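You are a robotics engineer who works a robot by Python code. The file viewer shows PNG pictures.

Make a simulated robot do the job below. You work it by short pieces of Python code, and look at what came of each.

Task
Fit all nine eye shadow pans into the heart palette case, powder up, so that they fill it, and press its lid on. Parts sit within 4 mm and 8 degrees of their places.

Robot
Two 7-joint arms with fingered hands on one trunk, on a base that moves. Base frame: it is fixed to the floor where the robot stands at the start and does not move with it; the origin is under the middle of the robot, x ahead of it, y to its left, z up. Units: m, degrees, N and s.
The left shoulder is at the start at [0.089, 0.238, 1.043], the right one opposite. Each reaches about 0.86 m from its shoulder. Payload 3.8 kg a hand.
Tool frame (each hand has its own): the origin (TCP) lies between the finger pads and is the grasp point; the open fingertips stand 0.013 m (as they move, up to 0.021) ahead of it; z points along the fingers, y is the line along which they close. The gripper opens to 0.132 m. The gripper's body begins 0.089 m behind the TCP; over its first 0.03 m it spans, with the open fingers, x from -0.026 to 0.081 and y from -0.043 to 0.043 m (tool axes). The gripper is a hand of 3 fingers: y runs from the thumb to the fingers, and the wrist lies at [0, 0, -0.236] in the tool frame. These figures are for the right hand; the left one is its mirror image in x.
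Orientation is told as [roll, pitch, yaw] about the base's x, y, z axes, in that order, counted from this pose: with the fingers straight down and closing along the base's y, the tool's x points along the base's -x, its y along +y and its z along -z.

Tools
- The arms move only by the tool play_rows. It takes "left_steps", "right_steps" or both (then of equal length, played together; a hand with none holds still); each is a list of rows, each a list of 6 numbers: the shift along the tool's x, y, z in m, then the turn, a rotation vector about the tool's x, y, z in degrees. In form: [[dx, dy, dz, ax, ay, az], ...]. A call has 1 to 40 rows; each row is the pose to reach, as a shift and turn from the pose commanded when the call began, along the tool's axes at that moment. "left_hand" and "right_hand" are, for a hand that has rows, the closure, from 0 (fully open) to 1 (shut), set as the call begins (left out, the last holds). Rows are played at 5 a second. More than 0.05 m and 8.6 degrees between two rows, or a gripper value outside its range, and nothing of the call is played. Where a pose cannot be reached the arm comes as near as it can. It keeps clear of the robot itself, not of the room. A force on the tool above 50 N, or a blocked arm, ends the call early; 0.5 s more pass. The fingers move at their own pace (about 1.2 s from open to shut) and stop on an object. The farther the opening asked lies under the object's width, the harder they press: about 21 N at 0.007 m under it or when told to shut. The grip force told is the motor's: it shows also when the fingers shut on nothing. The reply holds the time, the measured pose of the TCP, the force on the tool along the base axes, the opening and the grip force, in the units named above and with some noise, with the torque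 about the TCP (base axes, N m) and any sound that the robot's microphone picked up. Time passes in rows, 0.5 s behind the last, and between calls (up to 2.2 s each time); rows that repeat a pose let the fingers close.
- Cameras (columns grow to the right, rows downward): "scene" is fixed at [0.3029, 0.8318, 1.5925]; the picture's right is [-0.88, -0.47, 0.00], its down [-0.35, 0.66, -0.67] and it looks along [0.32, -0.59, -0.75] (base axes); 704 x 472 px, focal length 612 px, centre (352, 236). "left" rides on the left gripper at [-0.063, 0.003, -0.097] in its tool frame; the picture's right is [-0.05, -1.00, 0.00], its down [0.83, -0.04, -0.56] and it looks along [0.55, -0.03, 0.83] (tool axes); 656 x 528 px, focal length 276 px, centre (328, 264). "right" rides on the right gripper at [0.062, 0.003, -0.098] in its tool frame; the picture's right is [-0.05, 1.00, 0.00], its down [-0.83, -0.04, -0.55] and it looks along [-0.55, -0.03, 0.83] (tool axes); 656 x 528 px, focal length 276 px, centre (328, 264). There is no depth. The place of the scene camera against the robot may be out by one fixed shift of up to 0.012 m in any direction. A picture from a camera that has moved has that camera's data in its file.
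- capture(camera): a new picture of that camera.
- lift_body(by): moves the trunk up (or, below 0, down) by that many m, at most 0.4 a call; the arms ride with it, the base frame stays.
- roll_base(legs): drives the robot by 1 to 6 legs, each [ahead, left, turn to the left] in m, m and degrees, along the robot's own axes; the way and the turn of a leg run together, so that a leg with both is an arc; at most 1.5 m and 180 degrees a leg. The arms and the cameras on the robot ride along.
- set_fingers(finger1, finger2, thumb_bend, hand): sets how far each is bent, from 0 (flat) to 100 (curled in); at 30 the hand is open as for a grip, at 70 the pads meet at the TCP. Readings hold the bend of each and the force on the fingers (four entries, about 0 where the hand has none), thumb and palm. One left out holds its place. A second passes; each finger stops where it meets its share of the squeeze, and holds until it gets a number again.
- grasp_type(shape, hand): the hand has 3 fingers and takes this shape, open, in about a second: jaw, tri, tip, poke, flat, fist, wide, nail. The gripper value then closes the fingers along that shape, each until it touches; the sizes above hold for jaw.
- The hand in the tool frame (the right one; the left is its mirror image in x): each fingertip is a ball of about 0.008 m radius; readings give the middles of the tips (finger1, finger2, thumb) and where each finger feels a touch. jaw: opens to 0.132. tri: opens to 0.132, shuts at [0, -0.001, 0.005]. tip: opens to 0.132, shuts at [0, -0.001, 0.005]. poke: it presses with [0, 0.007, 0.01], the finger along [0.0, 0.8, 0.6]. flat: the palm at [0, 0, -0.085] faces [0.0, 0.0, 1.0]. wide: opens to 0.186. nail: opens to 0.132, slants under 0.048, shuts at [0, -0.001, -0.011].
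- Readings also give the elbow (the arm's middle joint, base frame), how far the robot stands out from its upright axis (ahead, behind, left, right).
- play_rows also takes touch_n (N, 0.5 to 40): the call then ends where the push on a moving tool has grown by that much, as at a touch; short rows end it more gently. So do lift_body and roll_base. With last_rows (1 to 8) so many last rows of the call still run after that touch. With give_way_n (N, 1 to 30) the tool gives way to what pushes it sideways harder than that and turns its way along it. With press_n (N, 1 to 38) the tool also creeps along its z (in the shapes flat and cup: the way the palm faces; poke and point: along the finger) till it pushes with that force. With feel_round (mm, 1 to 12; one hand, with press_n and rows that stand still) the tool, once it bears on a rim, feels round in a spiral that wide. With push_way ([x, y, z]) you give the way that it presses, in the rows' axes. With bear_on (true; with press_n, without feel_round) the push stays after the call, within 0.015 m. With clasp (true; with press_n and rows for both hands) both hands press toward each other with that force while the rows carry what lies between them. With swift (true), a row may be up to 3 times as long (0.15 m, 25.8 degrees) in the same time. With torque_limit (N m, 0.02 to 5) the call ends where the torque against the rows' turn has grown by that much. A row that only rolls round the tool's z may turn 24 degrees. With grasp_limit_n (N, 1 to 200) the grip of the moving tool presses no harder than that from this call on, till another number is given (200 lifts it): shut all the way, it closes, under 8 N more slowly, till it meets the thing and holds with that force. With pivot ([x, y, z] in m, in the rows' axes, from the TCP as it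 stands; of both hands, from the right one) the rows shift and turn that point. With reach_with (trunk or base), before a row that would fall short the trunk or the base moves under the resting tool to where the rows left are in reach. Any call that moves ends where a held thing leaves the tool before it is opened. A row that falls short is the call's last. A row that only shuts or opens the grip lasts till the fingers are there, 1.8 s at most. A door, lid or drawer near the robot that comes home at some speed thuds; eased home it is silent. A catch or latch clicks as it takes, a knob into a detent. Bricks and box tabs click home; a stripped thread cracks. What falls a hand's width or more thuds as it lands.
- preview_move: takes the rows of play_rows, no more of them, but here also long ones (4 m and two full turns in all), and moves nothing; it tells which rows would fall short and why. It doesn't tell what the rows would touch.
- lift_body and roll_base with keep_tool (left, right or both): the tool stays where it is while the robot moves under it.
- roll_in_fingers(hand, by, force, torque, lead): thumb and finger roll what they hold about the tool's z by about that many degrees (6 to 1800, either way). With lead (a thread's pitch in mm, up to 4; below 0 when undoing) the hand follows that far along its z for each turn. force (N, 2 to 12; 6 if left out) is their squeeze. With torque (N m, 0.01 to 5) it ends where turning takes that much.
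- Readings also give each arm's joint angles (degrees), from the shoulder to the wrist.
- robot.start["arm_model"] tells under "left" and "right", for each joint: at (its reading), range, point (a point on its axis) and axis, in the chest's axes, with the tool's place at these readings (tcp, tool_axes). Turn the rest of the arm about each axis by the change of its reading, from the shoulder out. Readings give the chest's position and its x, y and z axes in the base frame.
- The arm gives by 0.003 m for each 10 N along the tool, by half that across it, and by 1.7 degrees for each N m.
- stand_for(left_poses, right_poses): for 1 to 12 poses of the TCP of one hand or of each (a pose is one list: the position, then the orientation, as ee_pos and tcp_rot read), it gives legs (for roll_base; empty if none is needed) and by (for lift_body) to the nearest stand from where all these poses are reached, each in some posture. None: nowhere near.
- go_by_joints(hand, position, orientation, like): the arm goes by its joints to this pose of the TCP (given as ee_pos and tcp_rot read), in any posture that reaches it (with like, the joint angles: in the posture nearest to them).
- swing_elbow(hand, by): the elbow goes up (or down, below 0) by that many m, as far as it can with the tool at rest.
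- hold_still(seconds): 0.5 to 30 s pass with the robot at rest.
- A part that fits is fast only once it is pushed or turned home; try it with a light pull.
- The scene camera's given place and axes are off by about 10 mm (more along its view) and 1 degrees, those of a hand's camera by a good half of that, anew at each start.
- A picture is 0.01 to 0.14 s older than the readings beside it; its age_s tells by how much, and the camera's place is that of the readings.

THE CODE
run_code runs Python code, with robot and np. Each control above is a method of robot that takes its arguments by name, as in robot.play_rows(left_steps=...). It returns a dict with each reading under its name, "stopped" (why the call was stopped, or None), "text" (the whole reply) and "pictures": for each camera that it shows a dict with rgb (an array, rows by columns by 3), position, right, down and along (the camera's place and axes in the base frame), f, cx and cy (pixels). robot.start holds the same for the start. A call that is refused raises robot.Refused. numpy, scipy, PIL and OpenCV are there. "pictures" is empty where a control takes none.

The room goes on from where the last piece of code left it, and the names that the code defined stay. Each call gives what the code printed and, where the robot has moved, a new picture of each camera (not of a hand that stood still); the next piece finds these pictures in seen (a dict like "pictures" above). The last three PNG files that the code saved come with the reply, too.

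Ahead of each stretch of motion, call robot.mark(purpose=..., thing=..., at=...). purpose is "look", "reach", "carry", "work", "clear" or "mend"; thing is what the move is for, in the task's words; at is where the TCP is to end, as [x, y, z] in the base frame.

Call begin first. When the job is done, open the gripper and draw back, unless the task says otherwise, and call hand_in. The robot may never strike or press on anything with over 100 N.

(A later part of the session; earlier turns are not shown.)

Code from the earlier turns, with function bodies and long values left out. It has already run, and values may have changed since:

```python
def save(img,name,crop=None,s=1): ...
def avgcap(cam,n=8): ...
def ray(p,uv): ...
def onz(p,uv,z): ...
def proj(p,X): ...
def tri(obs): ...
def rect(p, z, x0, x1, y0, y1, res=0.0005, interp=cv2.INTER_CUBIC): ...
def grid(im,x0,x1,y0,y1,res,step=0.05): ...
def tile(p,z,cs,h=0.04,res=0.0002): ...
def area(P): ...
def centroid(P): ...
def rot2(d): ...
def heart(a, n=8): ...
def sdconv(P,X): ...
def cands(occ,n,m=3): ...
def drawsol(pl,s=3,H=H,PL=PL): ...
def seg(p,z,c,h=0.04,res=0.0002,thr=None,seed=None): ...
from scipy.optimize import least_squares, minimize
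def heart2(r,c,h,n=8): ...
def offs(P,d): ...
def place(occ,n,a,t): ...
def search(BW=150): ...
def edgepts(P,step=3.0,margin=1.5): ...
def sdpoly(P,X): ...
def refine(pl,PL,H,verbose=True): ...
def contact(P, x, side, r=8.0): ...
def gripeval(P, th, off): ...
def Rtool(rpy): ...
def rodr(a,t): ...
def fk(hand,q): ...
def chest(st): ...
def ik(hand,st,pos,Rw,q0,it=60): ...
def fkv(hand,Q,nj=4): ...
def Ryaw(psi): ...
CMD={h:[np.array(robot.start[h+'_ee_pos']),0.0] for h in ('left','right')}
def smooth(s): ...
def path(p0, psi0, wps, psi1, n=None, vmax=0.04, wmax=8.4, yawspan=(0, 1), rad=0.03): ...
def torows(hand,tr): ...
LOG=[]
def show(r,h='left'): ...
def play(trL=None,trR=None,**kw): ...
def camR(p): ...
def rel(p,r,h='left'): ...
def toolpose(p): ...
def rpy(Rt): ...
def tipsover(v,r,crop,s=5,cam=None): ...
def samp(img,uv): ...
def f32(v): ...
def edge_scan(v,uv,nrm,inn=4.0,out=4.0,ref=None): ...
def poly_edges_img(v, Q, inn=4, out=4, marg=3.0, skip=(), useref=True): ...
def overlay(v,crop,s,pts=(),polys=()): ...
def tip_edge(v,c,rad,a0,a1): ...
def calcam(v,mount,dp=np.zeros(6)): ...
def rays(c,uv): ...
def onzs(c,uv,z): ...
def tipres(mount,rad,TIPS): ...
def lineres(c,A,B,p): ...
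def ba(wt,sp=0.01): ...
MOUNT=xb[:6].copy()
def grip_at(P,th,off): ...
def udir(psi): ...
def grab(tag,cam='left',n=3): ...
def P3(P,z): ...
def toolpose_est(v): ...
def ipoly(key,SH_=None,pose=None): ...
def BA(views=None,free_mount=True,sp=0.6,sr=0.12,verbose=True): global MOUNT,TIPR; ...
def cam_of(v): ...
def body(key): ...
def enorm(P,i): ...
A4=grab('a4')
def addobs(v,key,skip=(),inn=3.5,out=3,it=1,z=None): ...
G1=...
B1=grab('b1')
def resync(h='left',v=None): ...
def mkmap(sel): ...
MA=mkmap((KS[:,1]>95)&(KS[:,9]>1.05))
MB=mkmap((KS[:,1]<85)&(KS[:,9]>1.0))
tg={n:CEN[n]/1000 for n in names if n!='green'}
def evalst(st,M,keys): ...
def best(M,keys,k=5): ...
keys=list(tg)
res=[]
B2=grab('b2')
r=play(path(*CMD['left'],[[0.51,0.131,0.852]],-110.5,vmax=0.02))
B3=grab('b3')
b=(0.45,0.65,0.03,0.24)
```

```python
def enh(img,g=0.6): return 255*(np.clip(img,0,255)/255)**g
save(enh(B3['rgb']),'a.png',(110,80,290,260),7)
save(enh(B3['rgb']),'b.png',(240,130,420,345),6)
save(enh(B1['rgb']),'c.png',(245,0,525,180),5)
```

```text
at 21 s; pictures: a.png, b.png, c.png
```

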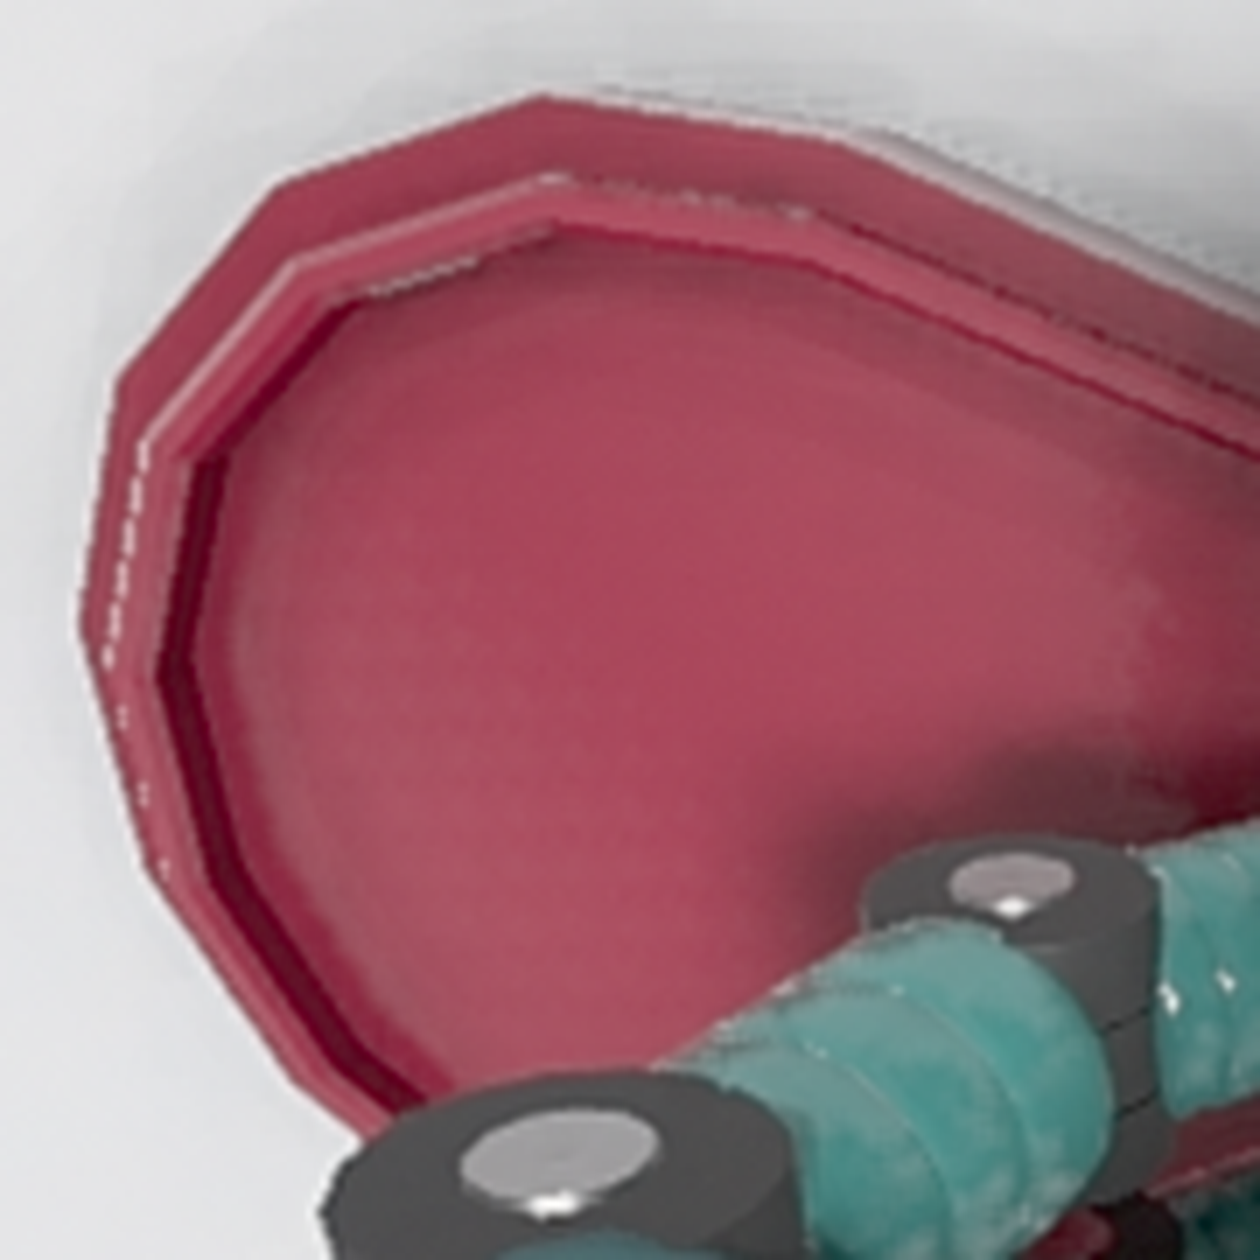

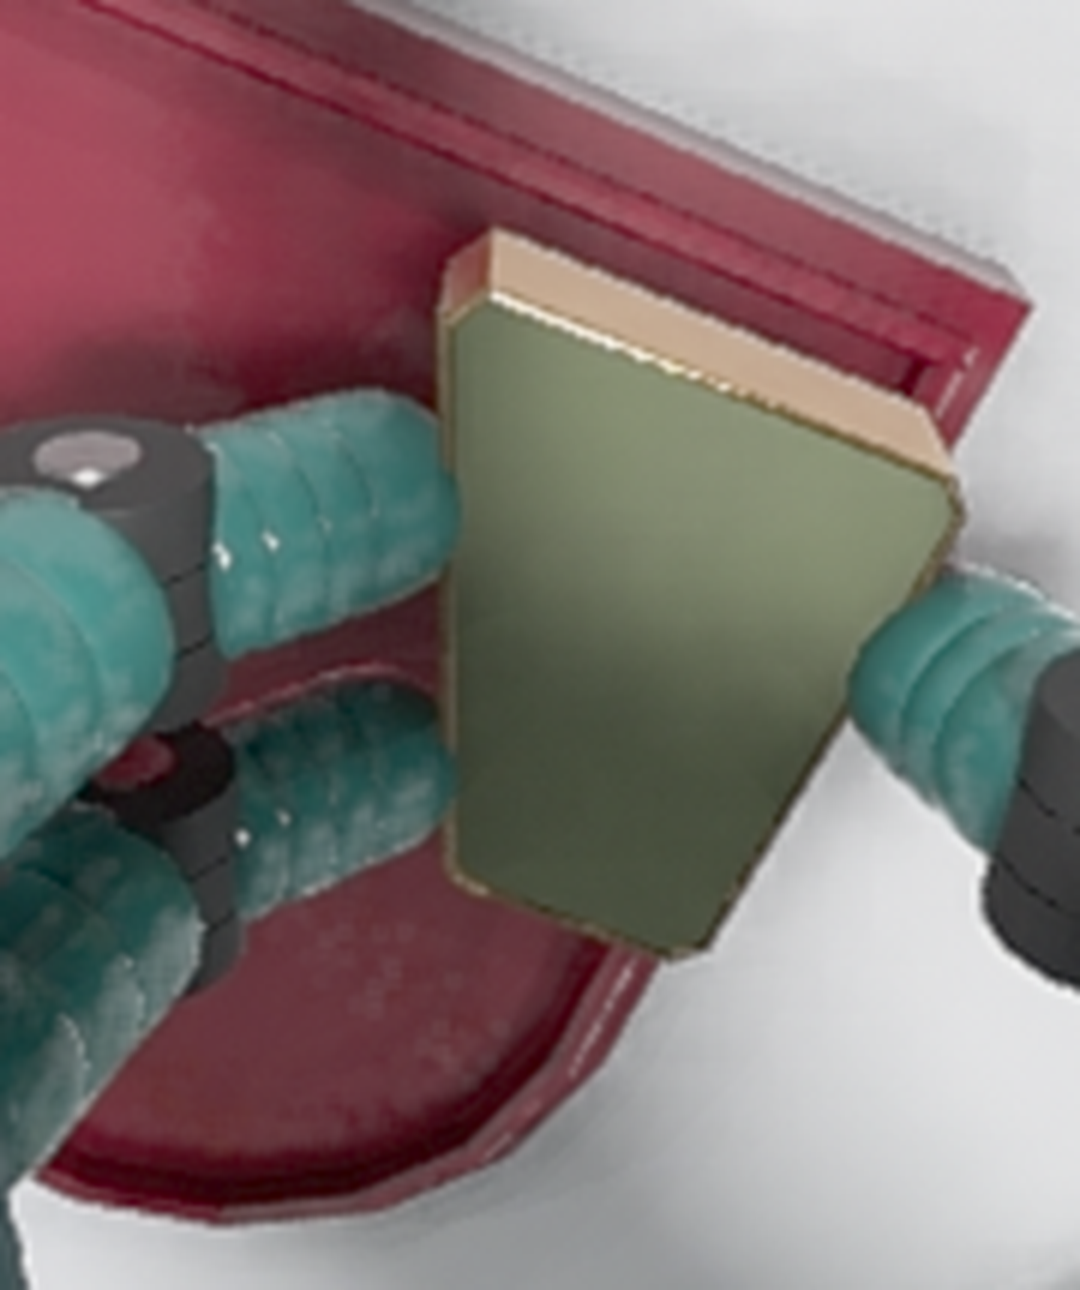

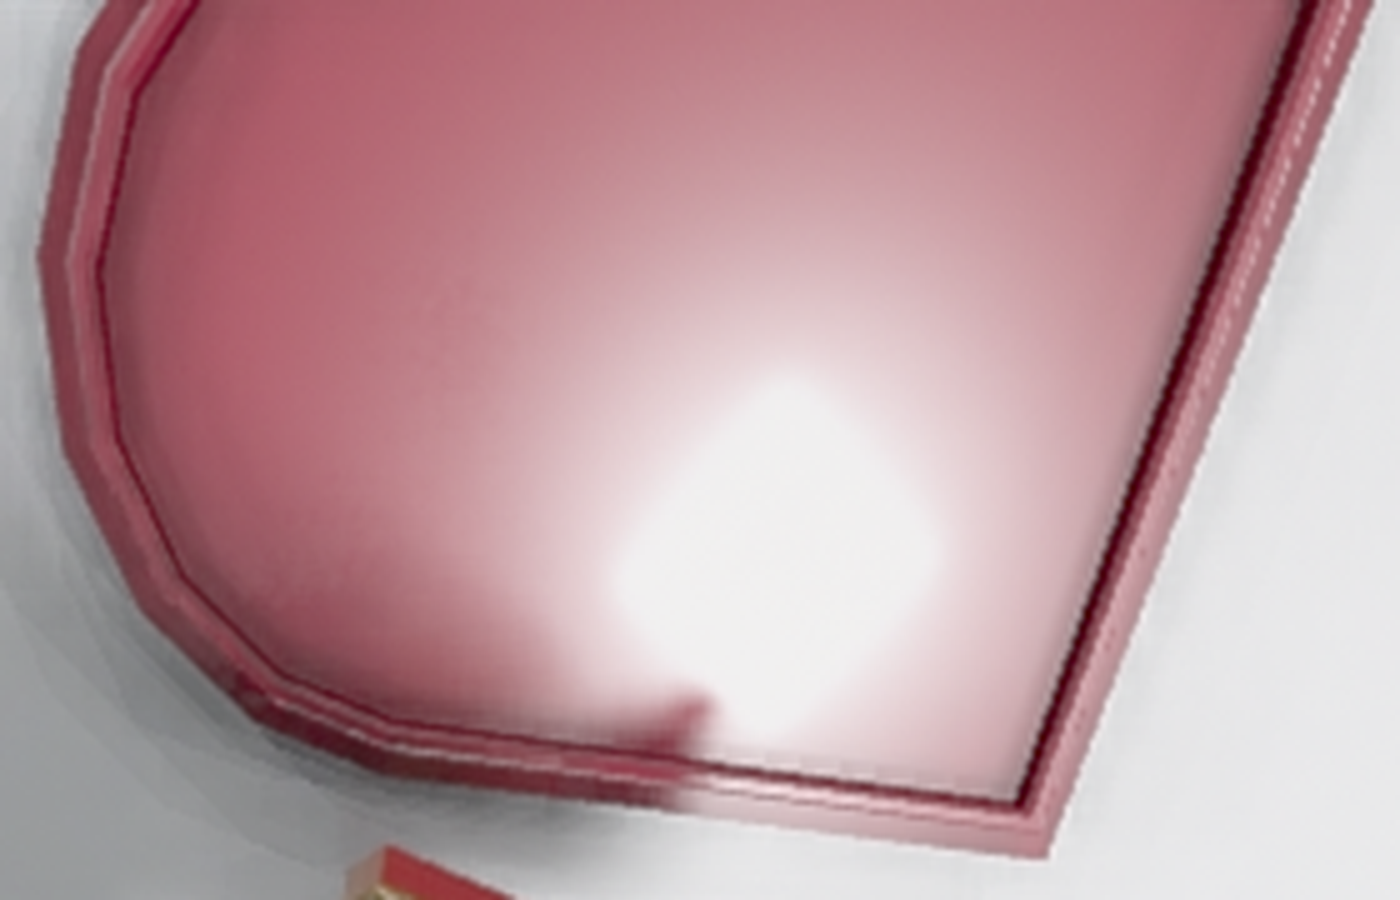

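```python
LO=lambda k:1+k; UP=lambda k:17-k
cp=[]
def add(v,crop,s,lev,d):
    for i,q in d.items(): cp.append((v,lev,i,np.array(q)/s+crop))
add(B3,(110,80),7,'out',{LO(0):(840,143),LO(1):(543,95),LO(2):(275,187),LO(3):(118,380),LO(4):(80,625),LO(5):(148,875)})
add(B3,(110,80),7,'in',{LO(0):(808,262),LO(1):(555,220),LO(2):(328,300),LO(3):(188,462),LO(4):(157,680),LO(5):(208,882),LO(6):(330,1060)})
add(B3,(110,80),7,'lip',{LO(0):(815,212),LO(1):(550,175),LO(2):(293,260),LO(3):(144,438),LO(4):(105,672)})
add(B3,(110,80),7,'floor',{LO(3):(228,458),LO(4):(195,660),LO(5):(245,860)})
add(B3,(240,130),6,'out',{0:(1030,302)}); add(B3,(240,130),6,'in',{0:(932,362)})
add(B3,(240,130),6,'lip',{UP(2):(378,1208),UP(3):(212,1222)})
add(B1,(245,0),5,'out',{0:(1047,858),UP(0):(385,773),UP(1):(255,718),UP(2):(143,608),UP(3):(62,450),UP(4):(38,255),UP(5):(78,50)})
add(B1,(245,0),5,'in',{0:(1018,803),UP(0):(392,722),UP(1):(280,678),UP(2):(182,578),UP(3):(118,438),UP(4):(100,272),UP(5):(133,98)})
add(B1,(245,0),5,'lip',{UP(3):(88,445),UP(4):(66,265),UP(5):(103,75)})
def case_levels(x):
    Hh=heart2(*x[:3]);T=lambda P:P@rot2(x[3]).T+x[4:6]
    return {'in':P3(T(Hh),x[8]/1000),'lip':P3(T(offs(Hh,x[6])),x[8]/1000),'out':P3(T(offs(Hh,x[7])),x[9]/1000),'floor':P3(T(Hh),x[10]/1000),'bot':P3(T(offs(Hh,x[7])),x[11]/1000)}
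def fitcase(x0):
    vs=list({id(c[0]):c[0] for c in cp}.values())
    def rf(x):
        L=case_levels(x);dp=x[12:].reshape(-1,6);cs={id(w):calcam(w,MOUNT,dp[i]) for i,w in enumerate(vs)}
        return np.concatenate([(proj(cs[id(v_)],L[l][i])-q)/0.5 for v_,l,i,q in cp]+[(dp[:,:3]/0.6).ravel(),(dp[:,3:]/0.1).ravel(),[(x[11]-803)/3]])
    s=least_squares(rf,np.concatenate([x0,np.zeros(6*len(vs))]),loss='soft_l1')
    print(s.x[:12].round(2),s.cost);print(s.x[12:].reshape(-1,6).round(2))
    for w,d in zip(vs,s.x[12:].reshape(-1,6)): w['dp']=d
    return s
s=fitcase(np.array([43.5,33,93,5.4,480,125,2.5,6,815,810,810,803.]));XC=s.x[:12]
print(np.round(s.fun[:2*len(cp)].reshape(-1,2)*0.5,1).tolist())
L=case_levels(XC)
def caseover(v,crop,s,levs=('in','lip','out')):
    c=cam_of(v);w=dict(v);w['rgb']=enh(v['rgb'],0.7);return overlay(w,crop,s,[],[proj(c,case_levels(XC)[l]) for l in levs])
save(caseover(B3,(110,80,420,345),4),'a.png')
save(caseover(G1,(440,270,656,450),6,('in','out','bot')),'b.png')
save(caseover(B1,(245,0,525,180),5),'c.png')
```

```text
code8:18: RuntimeWarning: invalid value encountered in arcsin
  d=np.hypot(c,h); t0=np.arctan2(c,h)+np.arcsin(r/d)+np.pi/2; t1=-np.arcsin(c/r)
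[ 41.72  32.98  92.85   5.85 480.76 125.29   3.19   7.33 818.12 814.42 813.32 803.  ] 68.247474831366
[[-0.16  0.19 -0.12 -0.05 -0.    0.03]
 [ 0.16 -0.19  0.12 -0.01 -0.01 -0.03]]
[[-0.1, 2.0], [-0.0, 0.7], [0.1, -0.7], [-0.7, -0.5], [-0.4, 0.2], [0.6, 0.0], [0.8, 3.1], [-0.1, 2.1], [0.1, 0.2], [0.0, 0.0], [-0.6, -1.1], [0.8, 0.4], [2.1, 1.0], [0.3, 2.8], [-1.6, 0.5], [-0.0, -1.1], [-0.3, -1.2], [0.2, -2.0], [-0.1, -1.3], [-0.6, -0.9], [0.4, 0.3], [1.1, -0.6], [-0.4, -0.8], [-2.4, -0.1], [1.8, 0.1], [-1.1, 0.1], [0.2, -1.4], [0.4, 0.1], [-0.2, 0.7], [0.2, 0.7], [-0.2, 0.5], [0.4, 0.4], [0.5, 0.7], [0.9, -1.0], [-0.2, -1.0], [-0.5, 0.1], [-1.0, 0.2], [-1.3, -0.4], [0.0, -0.5], [0.1, 0.2], [-0.0, -0.3], [0.8, -0.3]]
at 21 s; pictures: a.png, b.png, c.png
```

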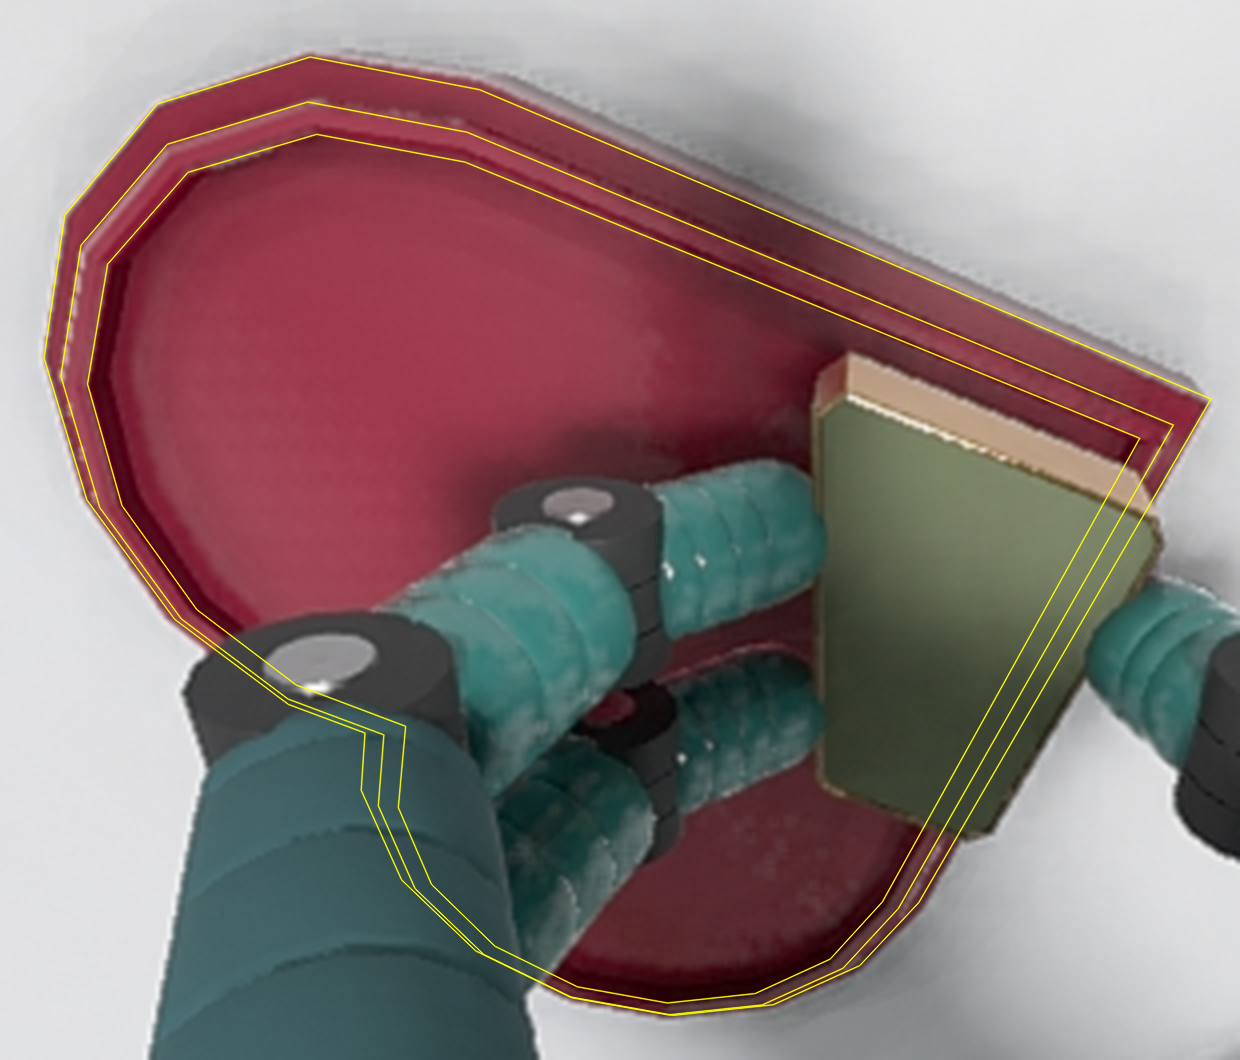

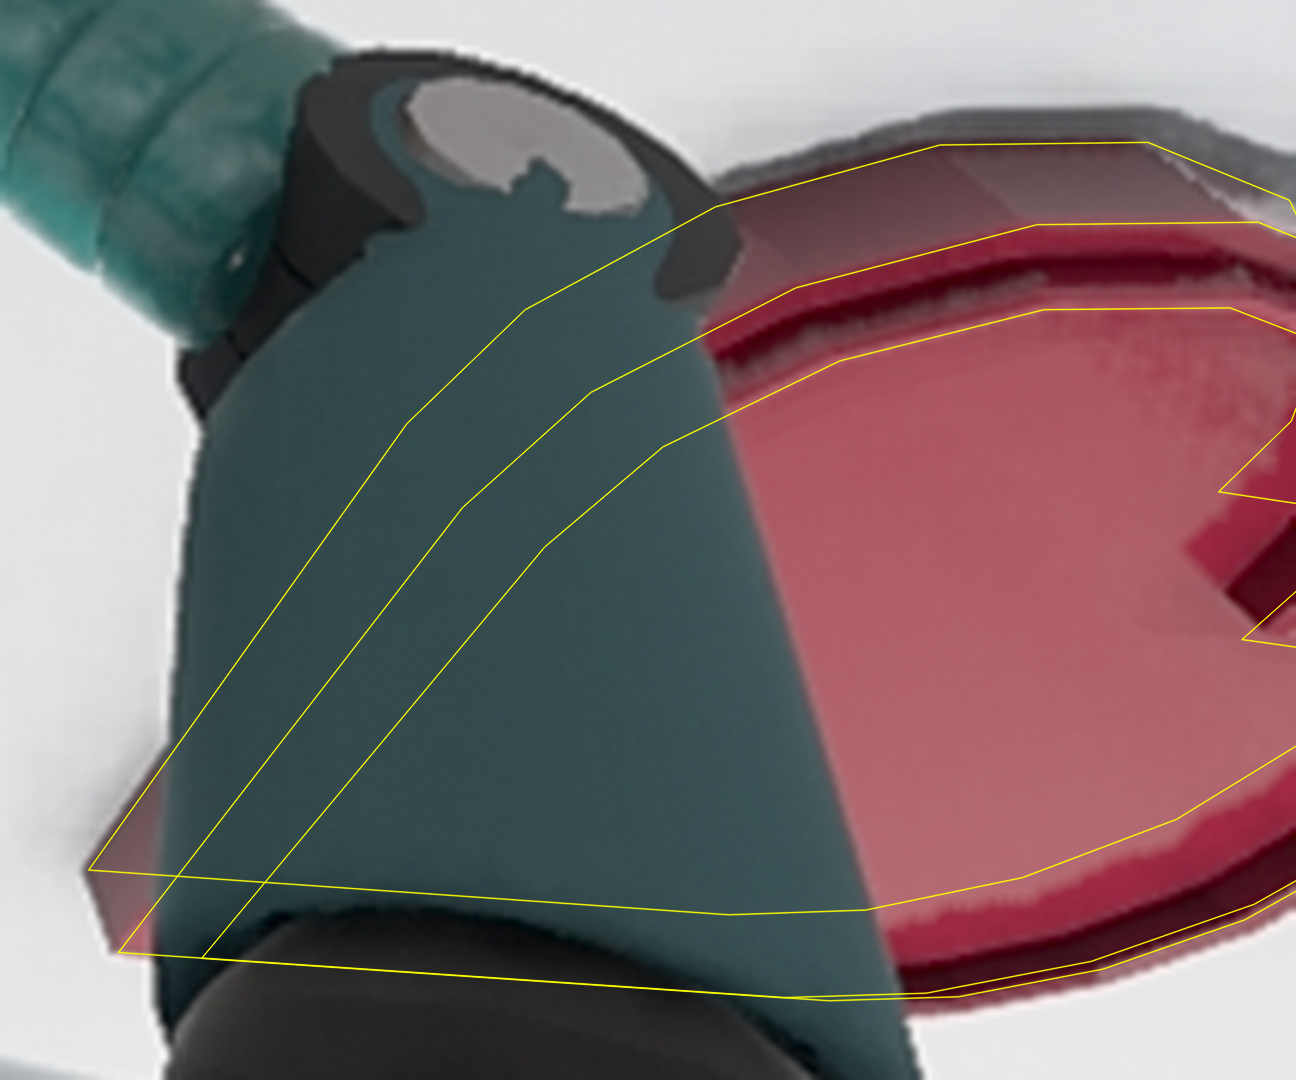

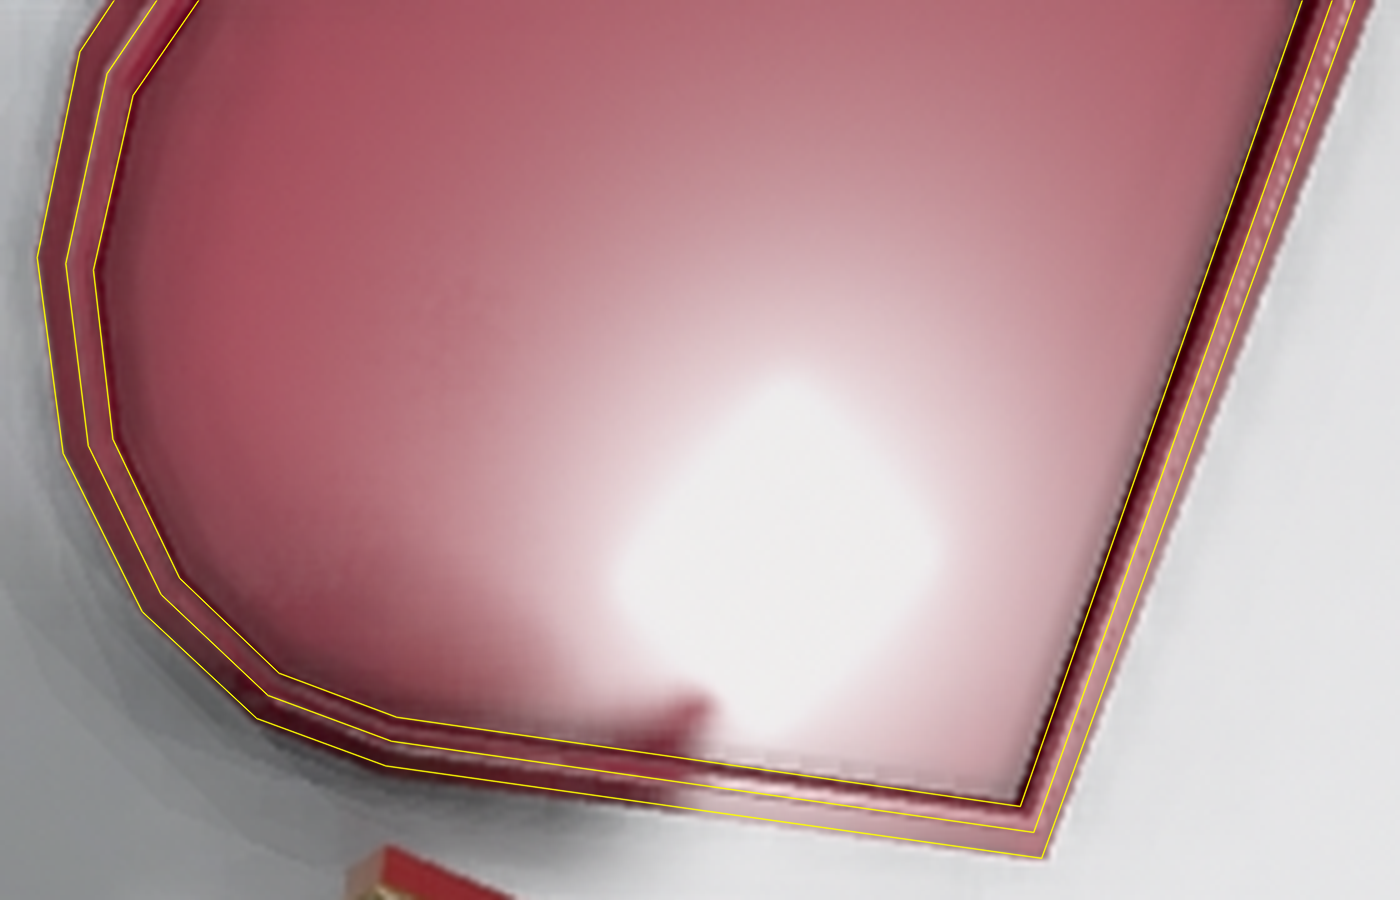

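```python
add(G1,(440,270),6,'out',{0:(112,951)}); add(G1,(440,270),6,'bot',{0:(85,868),UP(2):(945,142),UP(3):(1148,142)})
add(G1,(440,270),6,'in',{9:(1228,593)}); add(G1,(440,270),6,'floor',{9:(1185,548)})
add(B1,(245,0),5,'lip',{0:(1033,820)})
H0=heart2(*XC[:3]); U0=np.concatenate([H0[1:9].ravel(),[H0[9,0]]])
def heartU(u):
    lo=u[:16].reshape(8,2); return np.vstack([[0,0],lo,[u[16],0],(lo*[1,-1])[::-1]])
def case_levels(x):
    Hh=heartU(x[:17]);T=lambda P:P@rot2(x[17]).T+x[18:20]
    return {'in':P3(T(Hh),x[22]/1000),'lip':P3(T(offs(Hh,x[20])),x[22]/1000),'out':P3(T(offs(Hh,x[21])),x[23]/1000),'floor':P3(T(Hh),x[24]/1000),'bot':P3(T(offs(Hh,x[21])),x[25]/1000)}
cl=[]  # points on edges: (view, level, edge index, uv)
def addl(v,crop,s,lev,i,pts):
    for q in pts: cl.append((v,lev,i,np.array(q)/s+crop))
addl(B1,(245,0),5,'out',0,[(1373,0),(1210,430)]); addl(B1,(245,0),5,'in',0,[(1313,3)])
def fitcase(x0):
    vs=list({id(c[0]):c[0] for c in cp+cl}.values())
    def rf(x):
        L=case_levels(x);dp=x[26:].reshape(-1,6);cs={id(w):calcam(w,MOUNT,dp[i]) for i,w in enumerate(vs)}
        return np.concatenate([(proj(cs[id(v_)],L[l][i])-q)/0.5 for v_,l,i,q in cp]+[lineres(cs[id(v_)],L[l][i],L[l][(i+1)%18],q[None])/0.5 for v_,l,i,q in cl]+[(dp[:,:3]/0.6).ravel(),(dp[:,3:]/0.1).ravel(),(x[:17]-U0)/4])
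    s=least_squares(rf,np.concatenate([x0,np.zeros(6*len(vs))]),loss='soft_l1')
    print(heartU(s.x[:17])[:10].round(1).tolist());print(s.x[17:26].round(2),s.cost);print(s.x[26:].reshape(-1,6).round(2))
    for w,d in zip(vs,s.x[26:].reshape(-1,6)): w['dp']=d
    return s
s=fitcase(np.concatenate([U0,XC[3:12]]));XC=s.x[:26]
print(np.round(s.fun[:2*len(cp)].reshape(-1,2)*0.5,1).tolist())
H=heartU(XC[:17]);e=np.roll(H,-1,0)-H;print(np.linalg.norm(e,axis=1).round(1),np.degrees(np.arctan2(e[:,1],e[:,0])).round(1),area(H))
save(caseover(B3,(110,80,420,345),4),'a.png')
save(caseover(G1,(440,270,656,450),6,('in','out','bot')),'b.png')
save(caseover(A4,(430,255,656,420),6,('in','out','bot')),'c.png')
```

```text
[[0.0, 0.0], [64.3, -65.2], [78.9, -73.8], [96.5, -76.3], [113.2, -72.0], [126.9, -61.6], [135.5, -47.1], [137.6, -30.8], [129.4, -12.8], [114.0, 0.0]]
[  5.7  480.68 126.78   3.2    7.55 815.13 811.25 810.03 815.38] 167.91083936414614
[[ 0.02  0.02  0.01 -0.    0.04 -0.02]
 [ 2.06  2.25  1.31  0.05 -0.02 -0.15]
 [-4.52 -7.56 -1.49 -0.    0.09  0.07]]
[[-0.5, -0.8], [-0.1, -0.3], [-0.1, -0.1], [-0.5, 0.3], [-0.1, 0.7], [-0.1, -0.4], [0.5, 0.7], [0.3, 1.3], [0.1, 0.9], [0.2, 0.9], [-0.2, -0.5], [0.2, 0.3], [0.2, -0.1], [-0.1, 0.4], [-1.4, -0.2], [-0.1, -0.3], [-0.0, -0.3], [0.7, -1.3], [0.3, -0.6], [-0.1, -0.4], [-0.0, 0.1], [0.7, 0.1], [-0.5, -0.1], [-2.9, 0.2], [1.4, 0.1], [-0.8, -0.0], [-0.6, 0.2], [0.2, 0.8], [-0.3, 0.2], [0.4, 0.0], [0.2, 0.2], [-0.1, 0.6], [0.8, 0.7], [0.3, 0.7], [-0.0, -0.1], [-0.4, -0.3], [-0.8, -0.3], [-0.9, -0.8], [-0.3, -0.5], [0.4, -0.5], [0.5, -0.6], [0.5, -0.1], [1.6, -7.8], [8.0, 11.2], [-10.4, 11.0], [-0.2, -0.5], [-0.0, -0.4], [0.0, 0.4], [0.4, 2.3]]
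[91.6 16.9 17.8 17.3 17.1 16.9 16.4 19.7 20.1 20.1 19.7 16.4 16.9 17.1 17.3 17.8 16.9 91.6] [ -45.4  -30.7   -7.9   14.3   37.4   59.2   82.8  114.5  140.2   39.8   65.5   97.2  120.8  142.6  165.7 -172.1 -149.3 -134.6] 13709.602976999475
at 21 s; pictures: a.png, b.png, c.png
```

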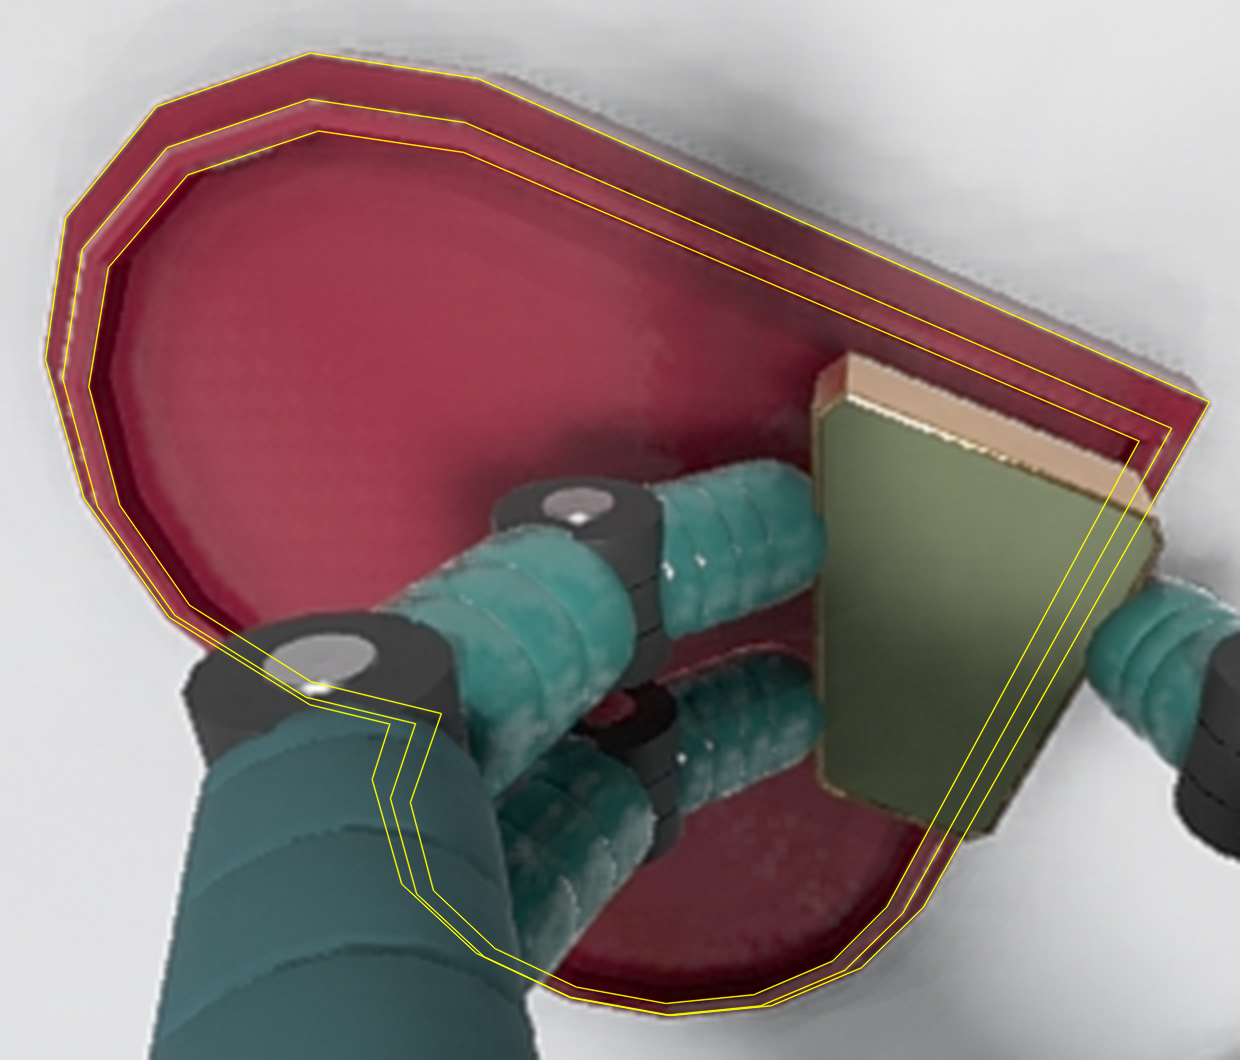

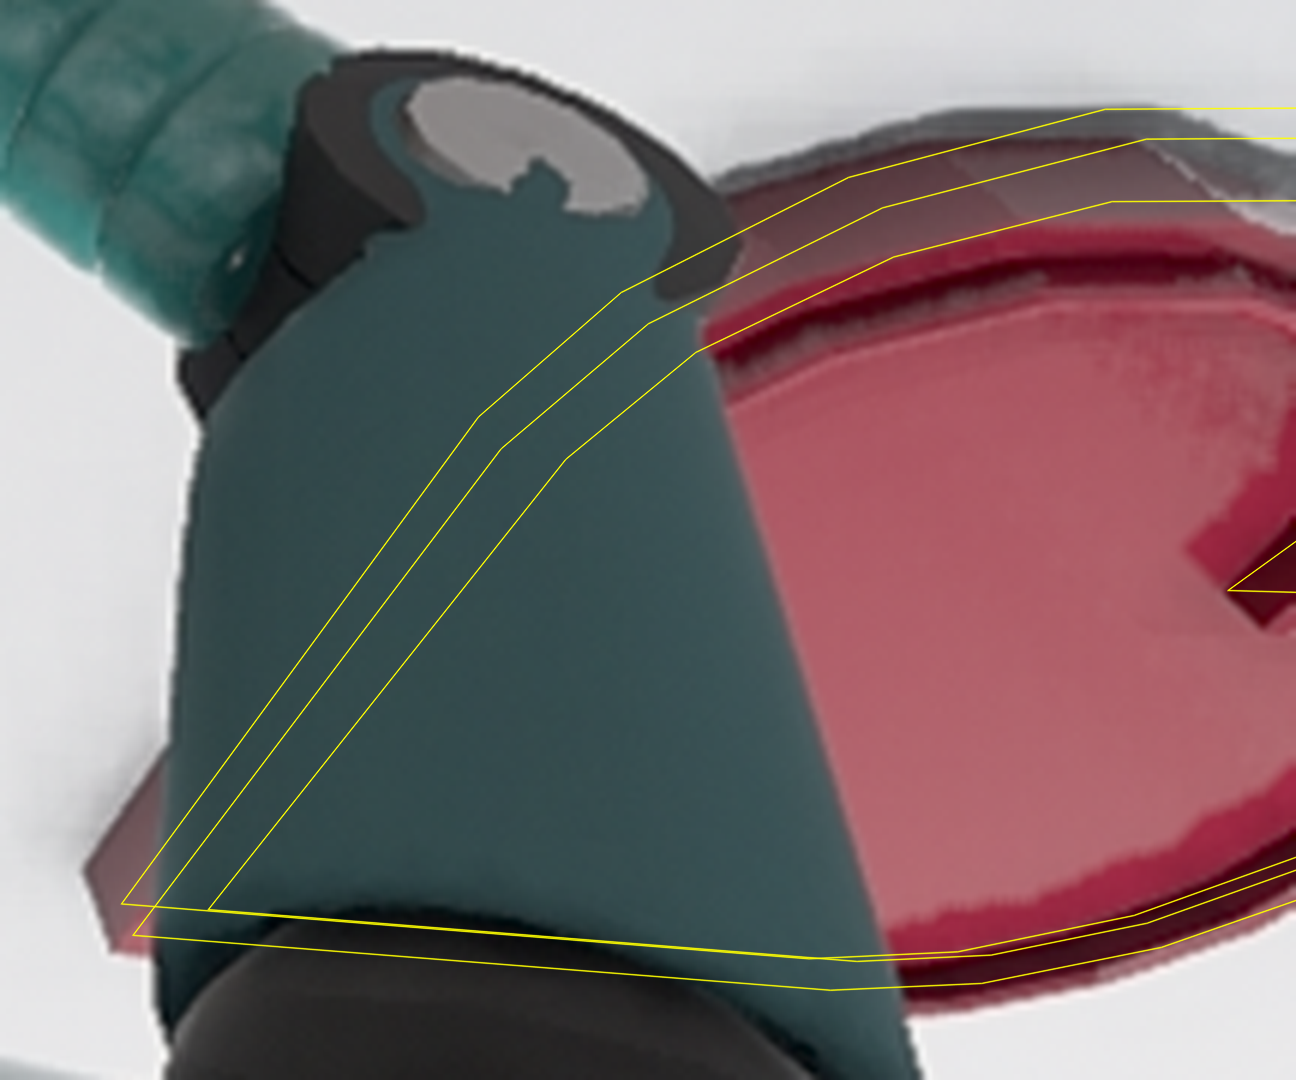

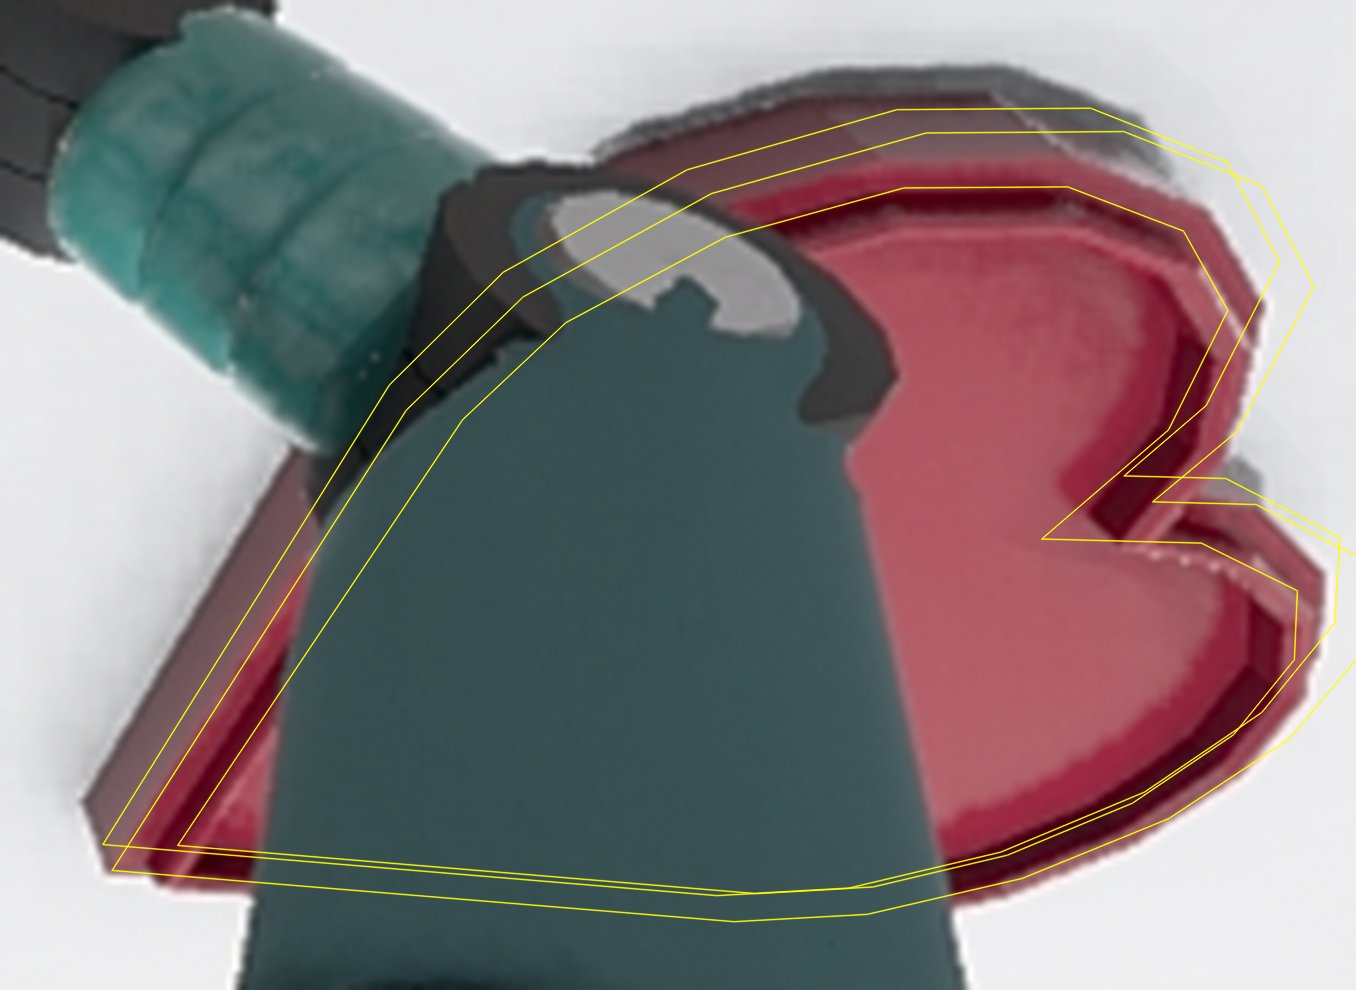

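```python
cp=[c for c in cp if c[0] is not G1 and not (c[0] is B3 and c[2]==UP(3)) and not (c[0] is B1 and c[1]=='lip' and c[2]==0)]
add(G1,(440,270),6,'out',{0:(112,951)}); add(G1,(440,270),6,'bot',{0:(85,868),UP(3):(945,142),UP(4):(1148,142)})
add(G1,(440,270),6,'in',{9:(1265,628)}); add(G1,(440,270),6,'floor',{9:(1228,592)})
add(A4,(430,255),6,'out',{0:(107,873),UP(4):(1060,160),UP(5):(1207,212),UP(6):(1265,302),LO(6):(1325,575)})
add(A4,(430,255),6,'bot',{0:(83,800),UP(3):(815,98),UP(4):(990,95)})
add(A4,(430,255),6,'in',{9:(1122,545),LO(7):(1245,587),LO(6):(1283,628)}); add(A4,(430,255),6,'floor',{9:(1088,513)})
s=fitcase(np.concatenate([U0,[5.85,480.76,125.29,3.19,7.33,818.12,814.42,812,803.]]));XC=s.x[:26]
print(np.round(s.fun[:2*len(cp)].reshape(-1,2)*0.5,1).tolist())
H=heartU(XC[:17]);e=np.roll(H,-1,0)-H;print(np.linalg.norm(e,axis=1).round(1),np.degrees(np.arctan2(e[:,1],e[:,0])).round(1),area(H))
save(caseover(B3,(110,80,420,345),4),'a.png')
save(caseover(A4,(430,255,656,420),6,('in','out','bot')),'c.png')
```

```text
[[0.0, 0.0], [63.0, -64.0], [77.2, -72.5], [94.4, -74.9], [110.9, -70.8], [124.1, -60.6], [132.6, -46.4], [134.9, -30.4], [132.0, -18.5], [121.2, 0.0]]
[  5.8  480.57 125.5    3.22   7.4  818.01 814.24 813.26 803.11] 45.91862492633288
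[[-0.32 -0.11 -0.1   0.02  0.05 -0.06]
 [ 0.01  0.31 -0.    0.03  0.   -0.02]
 [-0.15 -0.3  -0.1  -0.04  0.03  0.08]
 [ 0.57  0.1   0.21 -0.01 -0.01  0.03]]
[[-0.5, -0.6], [-0.1, -0.2], [0.1, -0.2], [-0.6, 0.4], [0.1, 0.6], [-0.0, -0.5], [0.5, 0.8], [0.3, 1.4], [0.3, 0.8], [0.2, 0.9], [-0.1, -0.6], [0.4, 0.3], [0.2, 0.0], [-0.1, 0.3], [-1.4, -0.3], [0.0, -0.5], [-0.2, -0.4], [0.7, -1.4], [-0.0, -0.4], [-0.2, -0.3], [-0.1, 0.2], [1.0, 0.1], [-0.3, -0.1], [-2.0, 0.4], [-0.6, -0.2], [-0.5, 0.0], [0.3, 0.7], [-0.1, 0.4], [0.3, 0.1], [0.3, 0.4], [-0.1, 0.8], [1.0, 0.5], [0.4, 0.5], [0.0, -0.2], [-0.3, -0.1], [-0.8, -0.3], [-0.8, -0.6], [-0.3, -0.4], [0.2, -0.4], [0.4, -0.4], [0.4, 0.0], [0.4, -0.2], [0.1, 0.2], [-0.6, 0.1], [-0.4, -0.1], [0.6, 0.2], [0.0, -0.1], [0.0, -0.3], [2.4, -0.2], [0.3, -0.3], [-0.5, -0.1], [0.2, 0.3], [-0.0, 0.5], [-0.5, 0.1], [0.3, 0.4], [-0.4, -0.1], [-0.1, -0.0], [0.2, -0.4], [-0.2, 0.1]]
[89.8 16.5 17.3 17.  16.7 16.6 16.2 12.2 21.4 21.4 12.2 16.2 16.6 16.7 17.  17.3 16.5 89.8] [ -45.4  -30.9   -8.1   14.    37.6   59.1   82.1  103.6  120.2   59.8   76.4   97.9  120.9  142.4  166.  -171.9 -149.1 -134.6] 13386.848255207125
at 21 s; pictures: a.png, c.png
```

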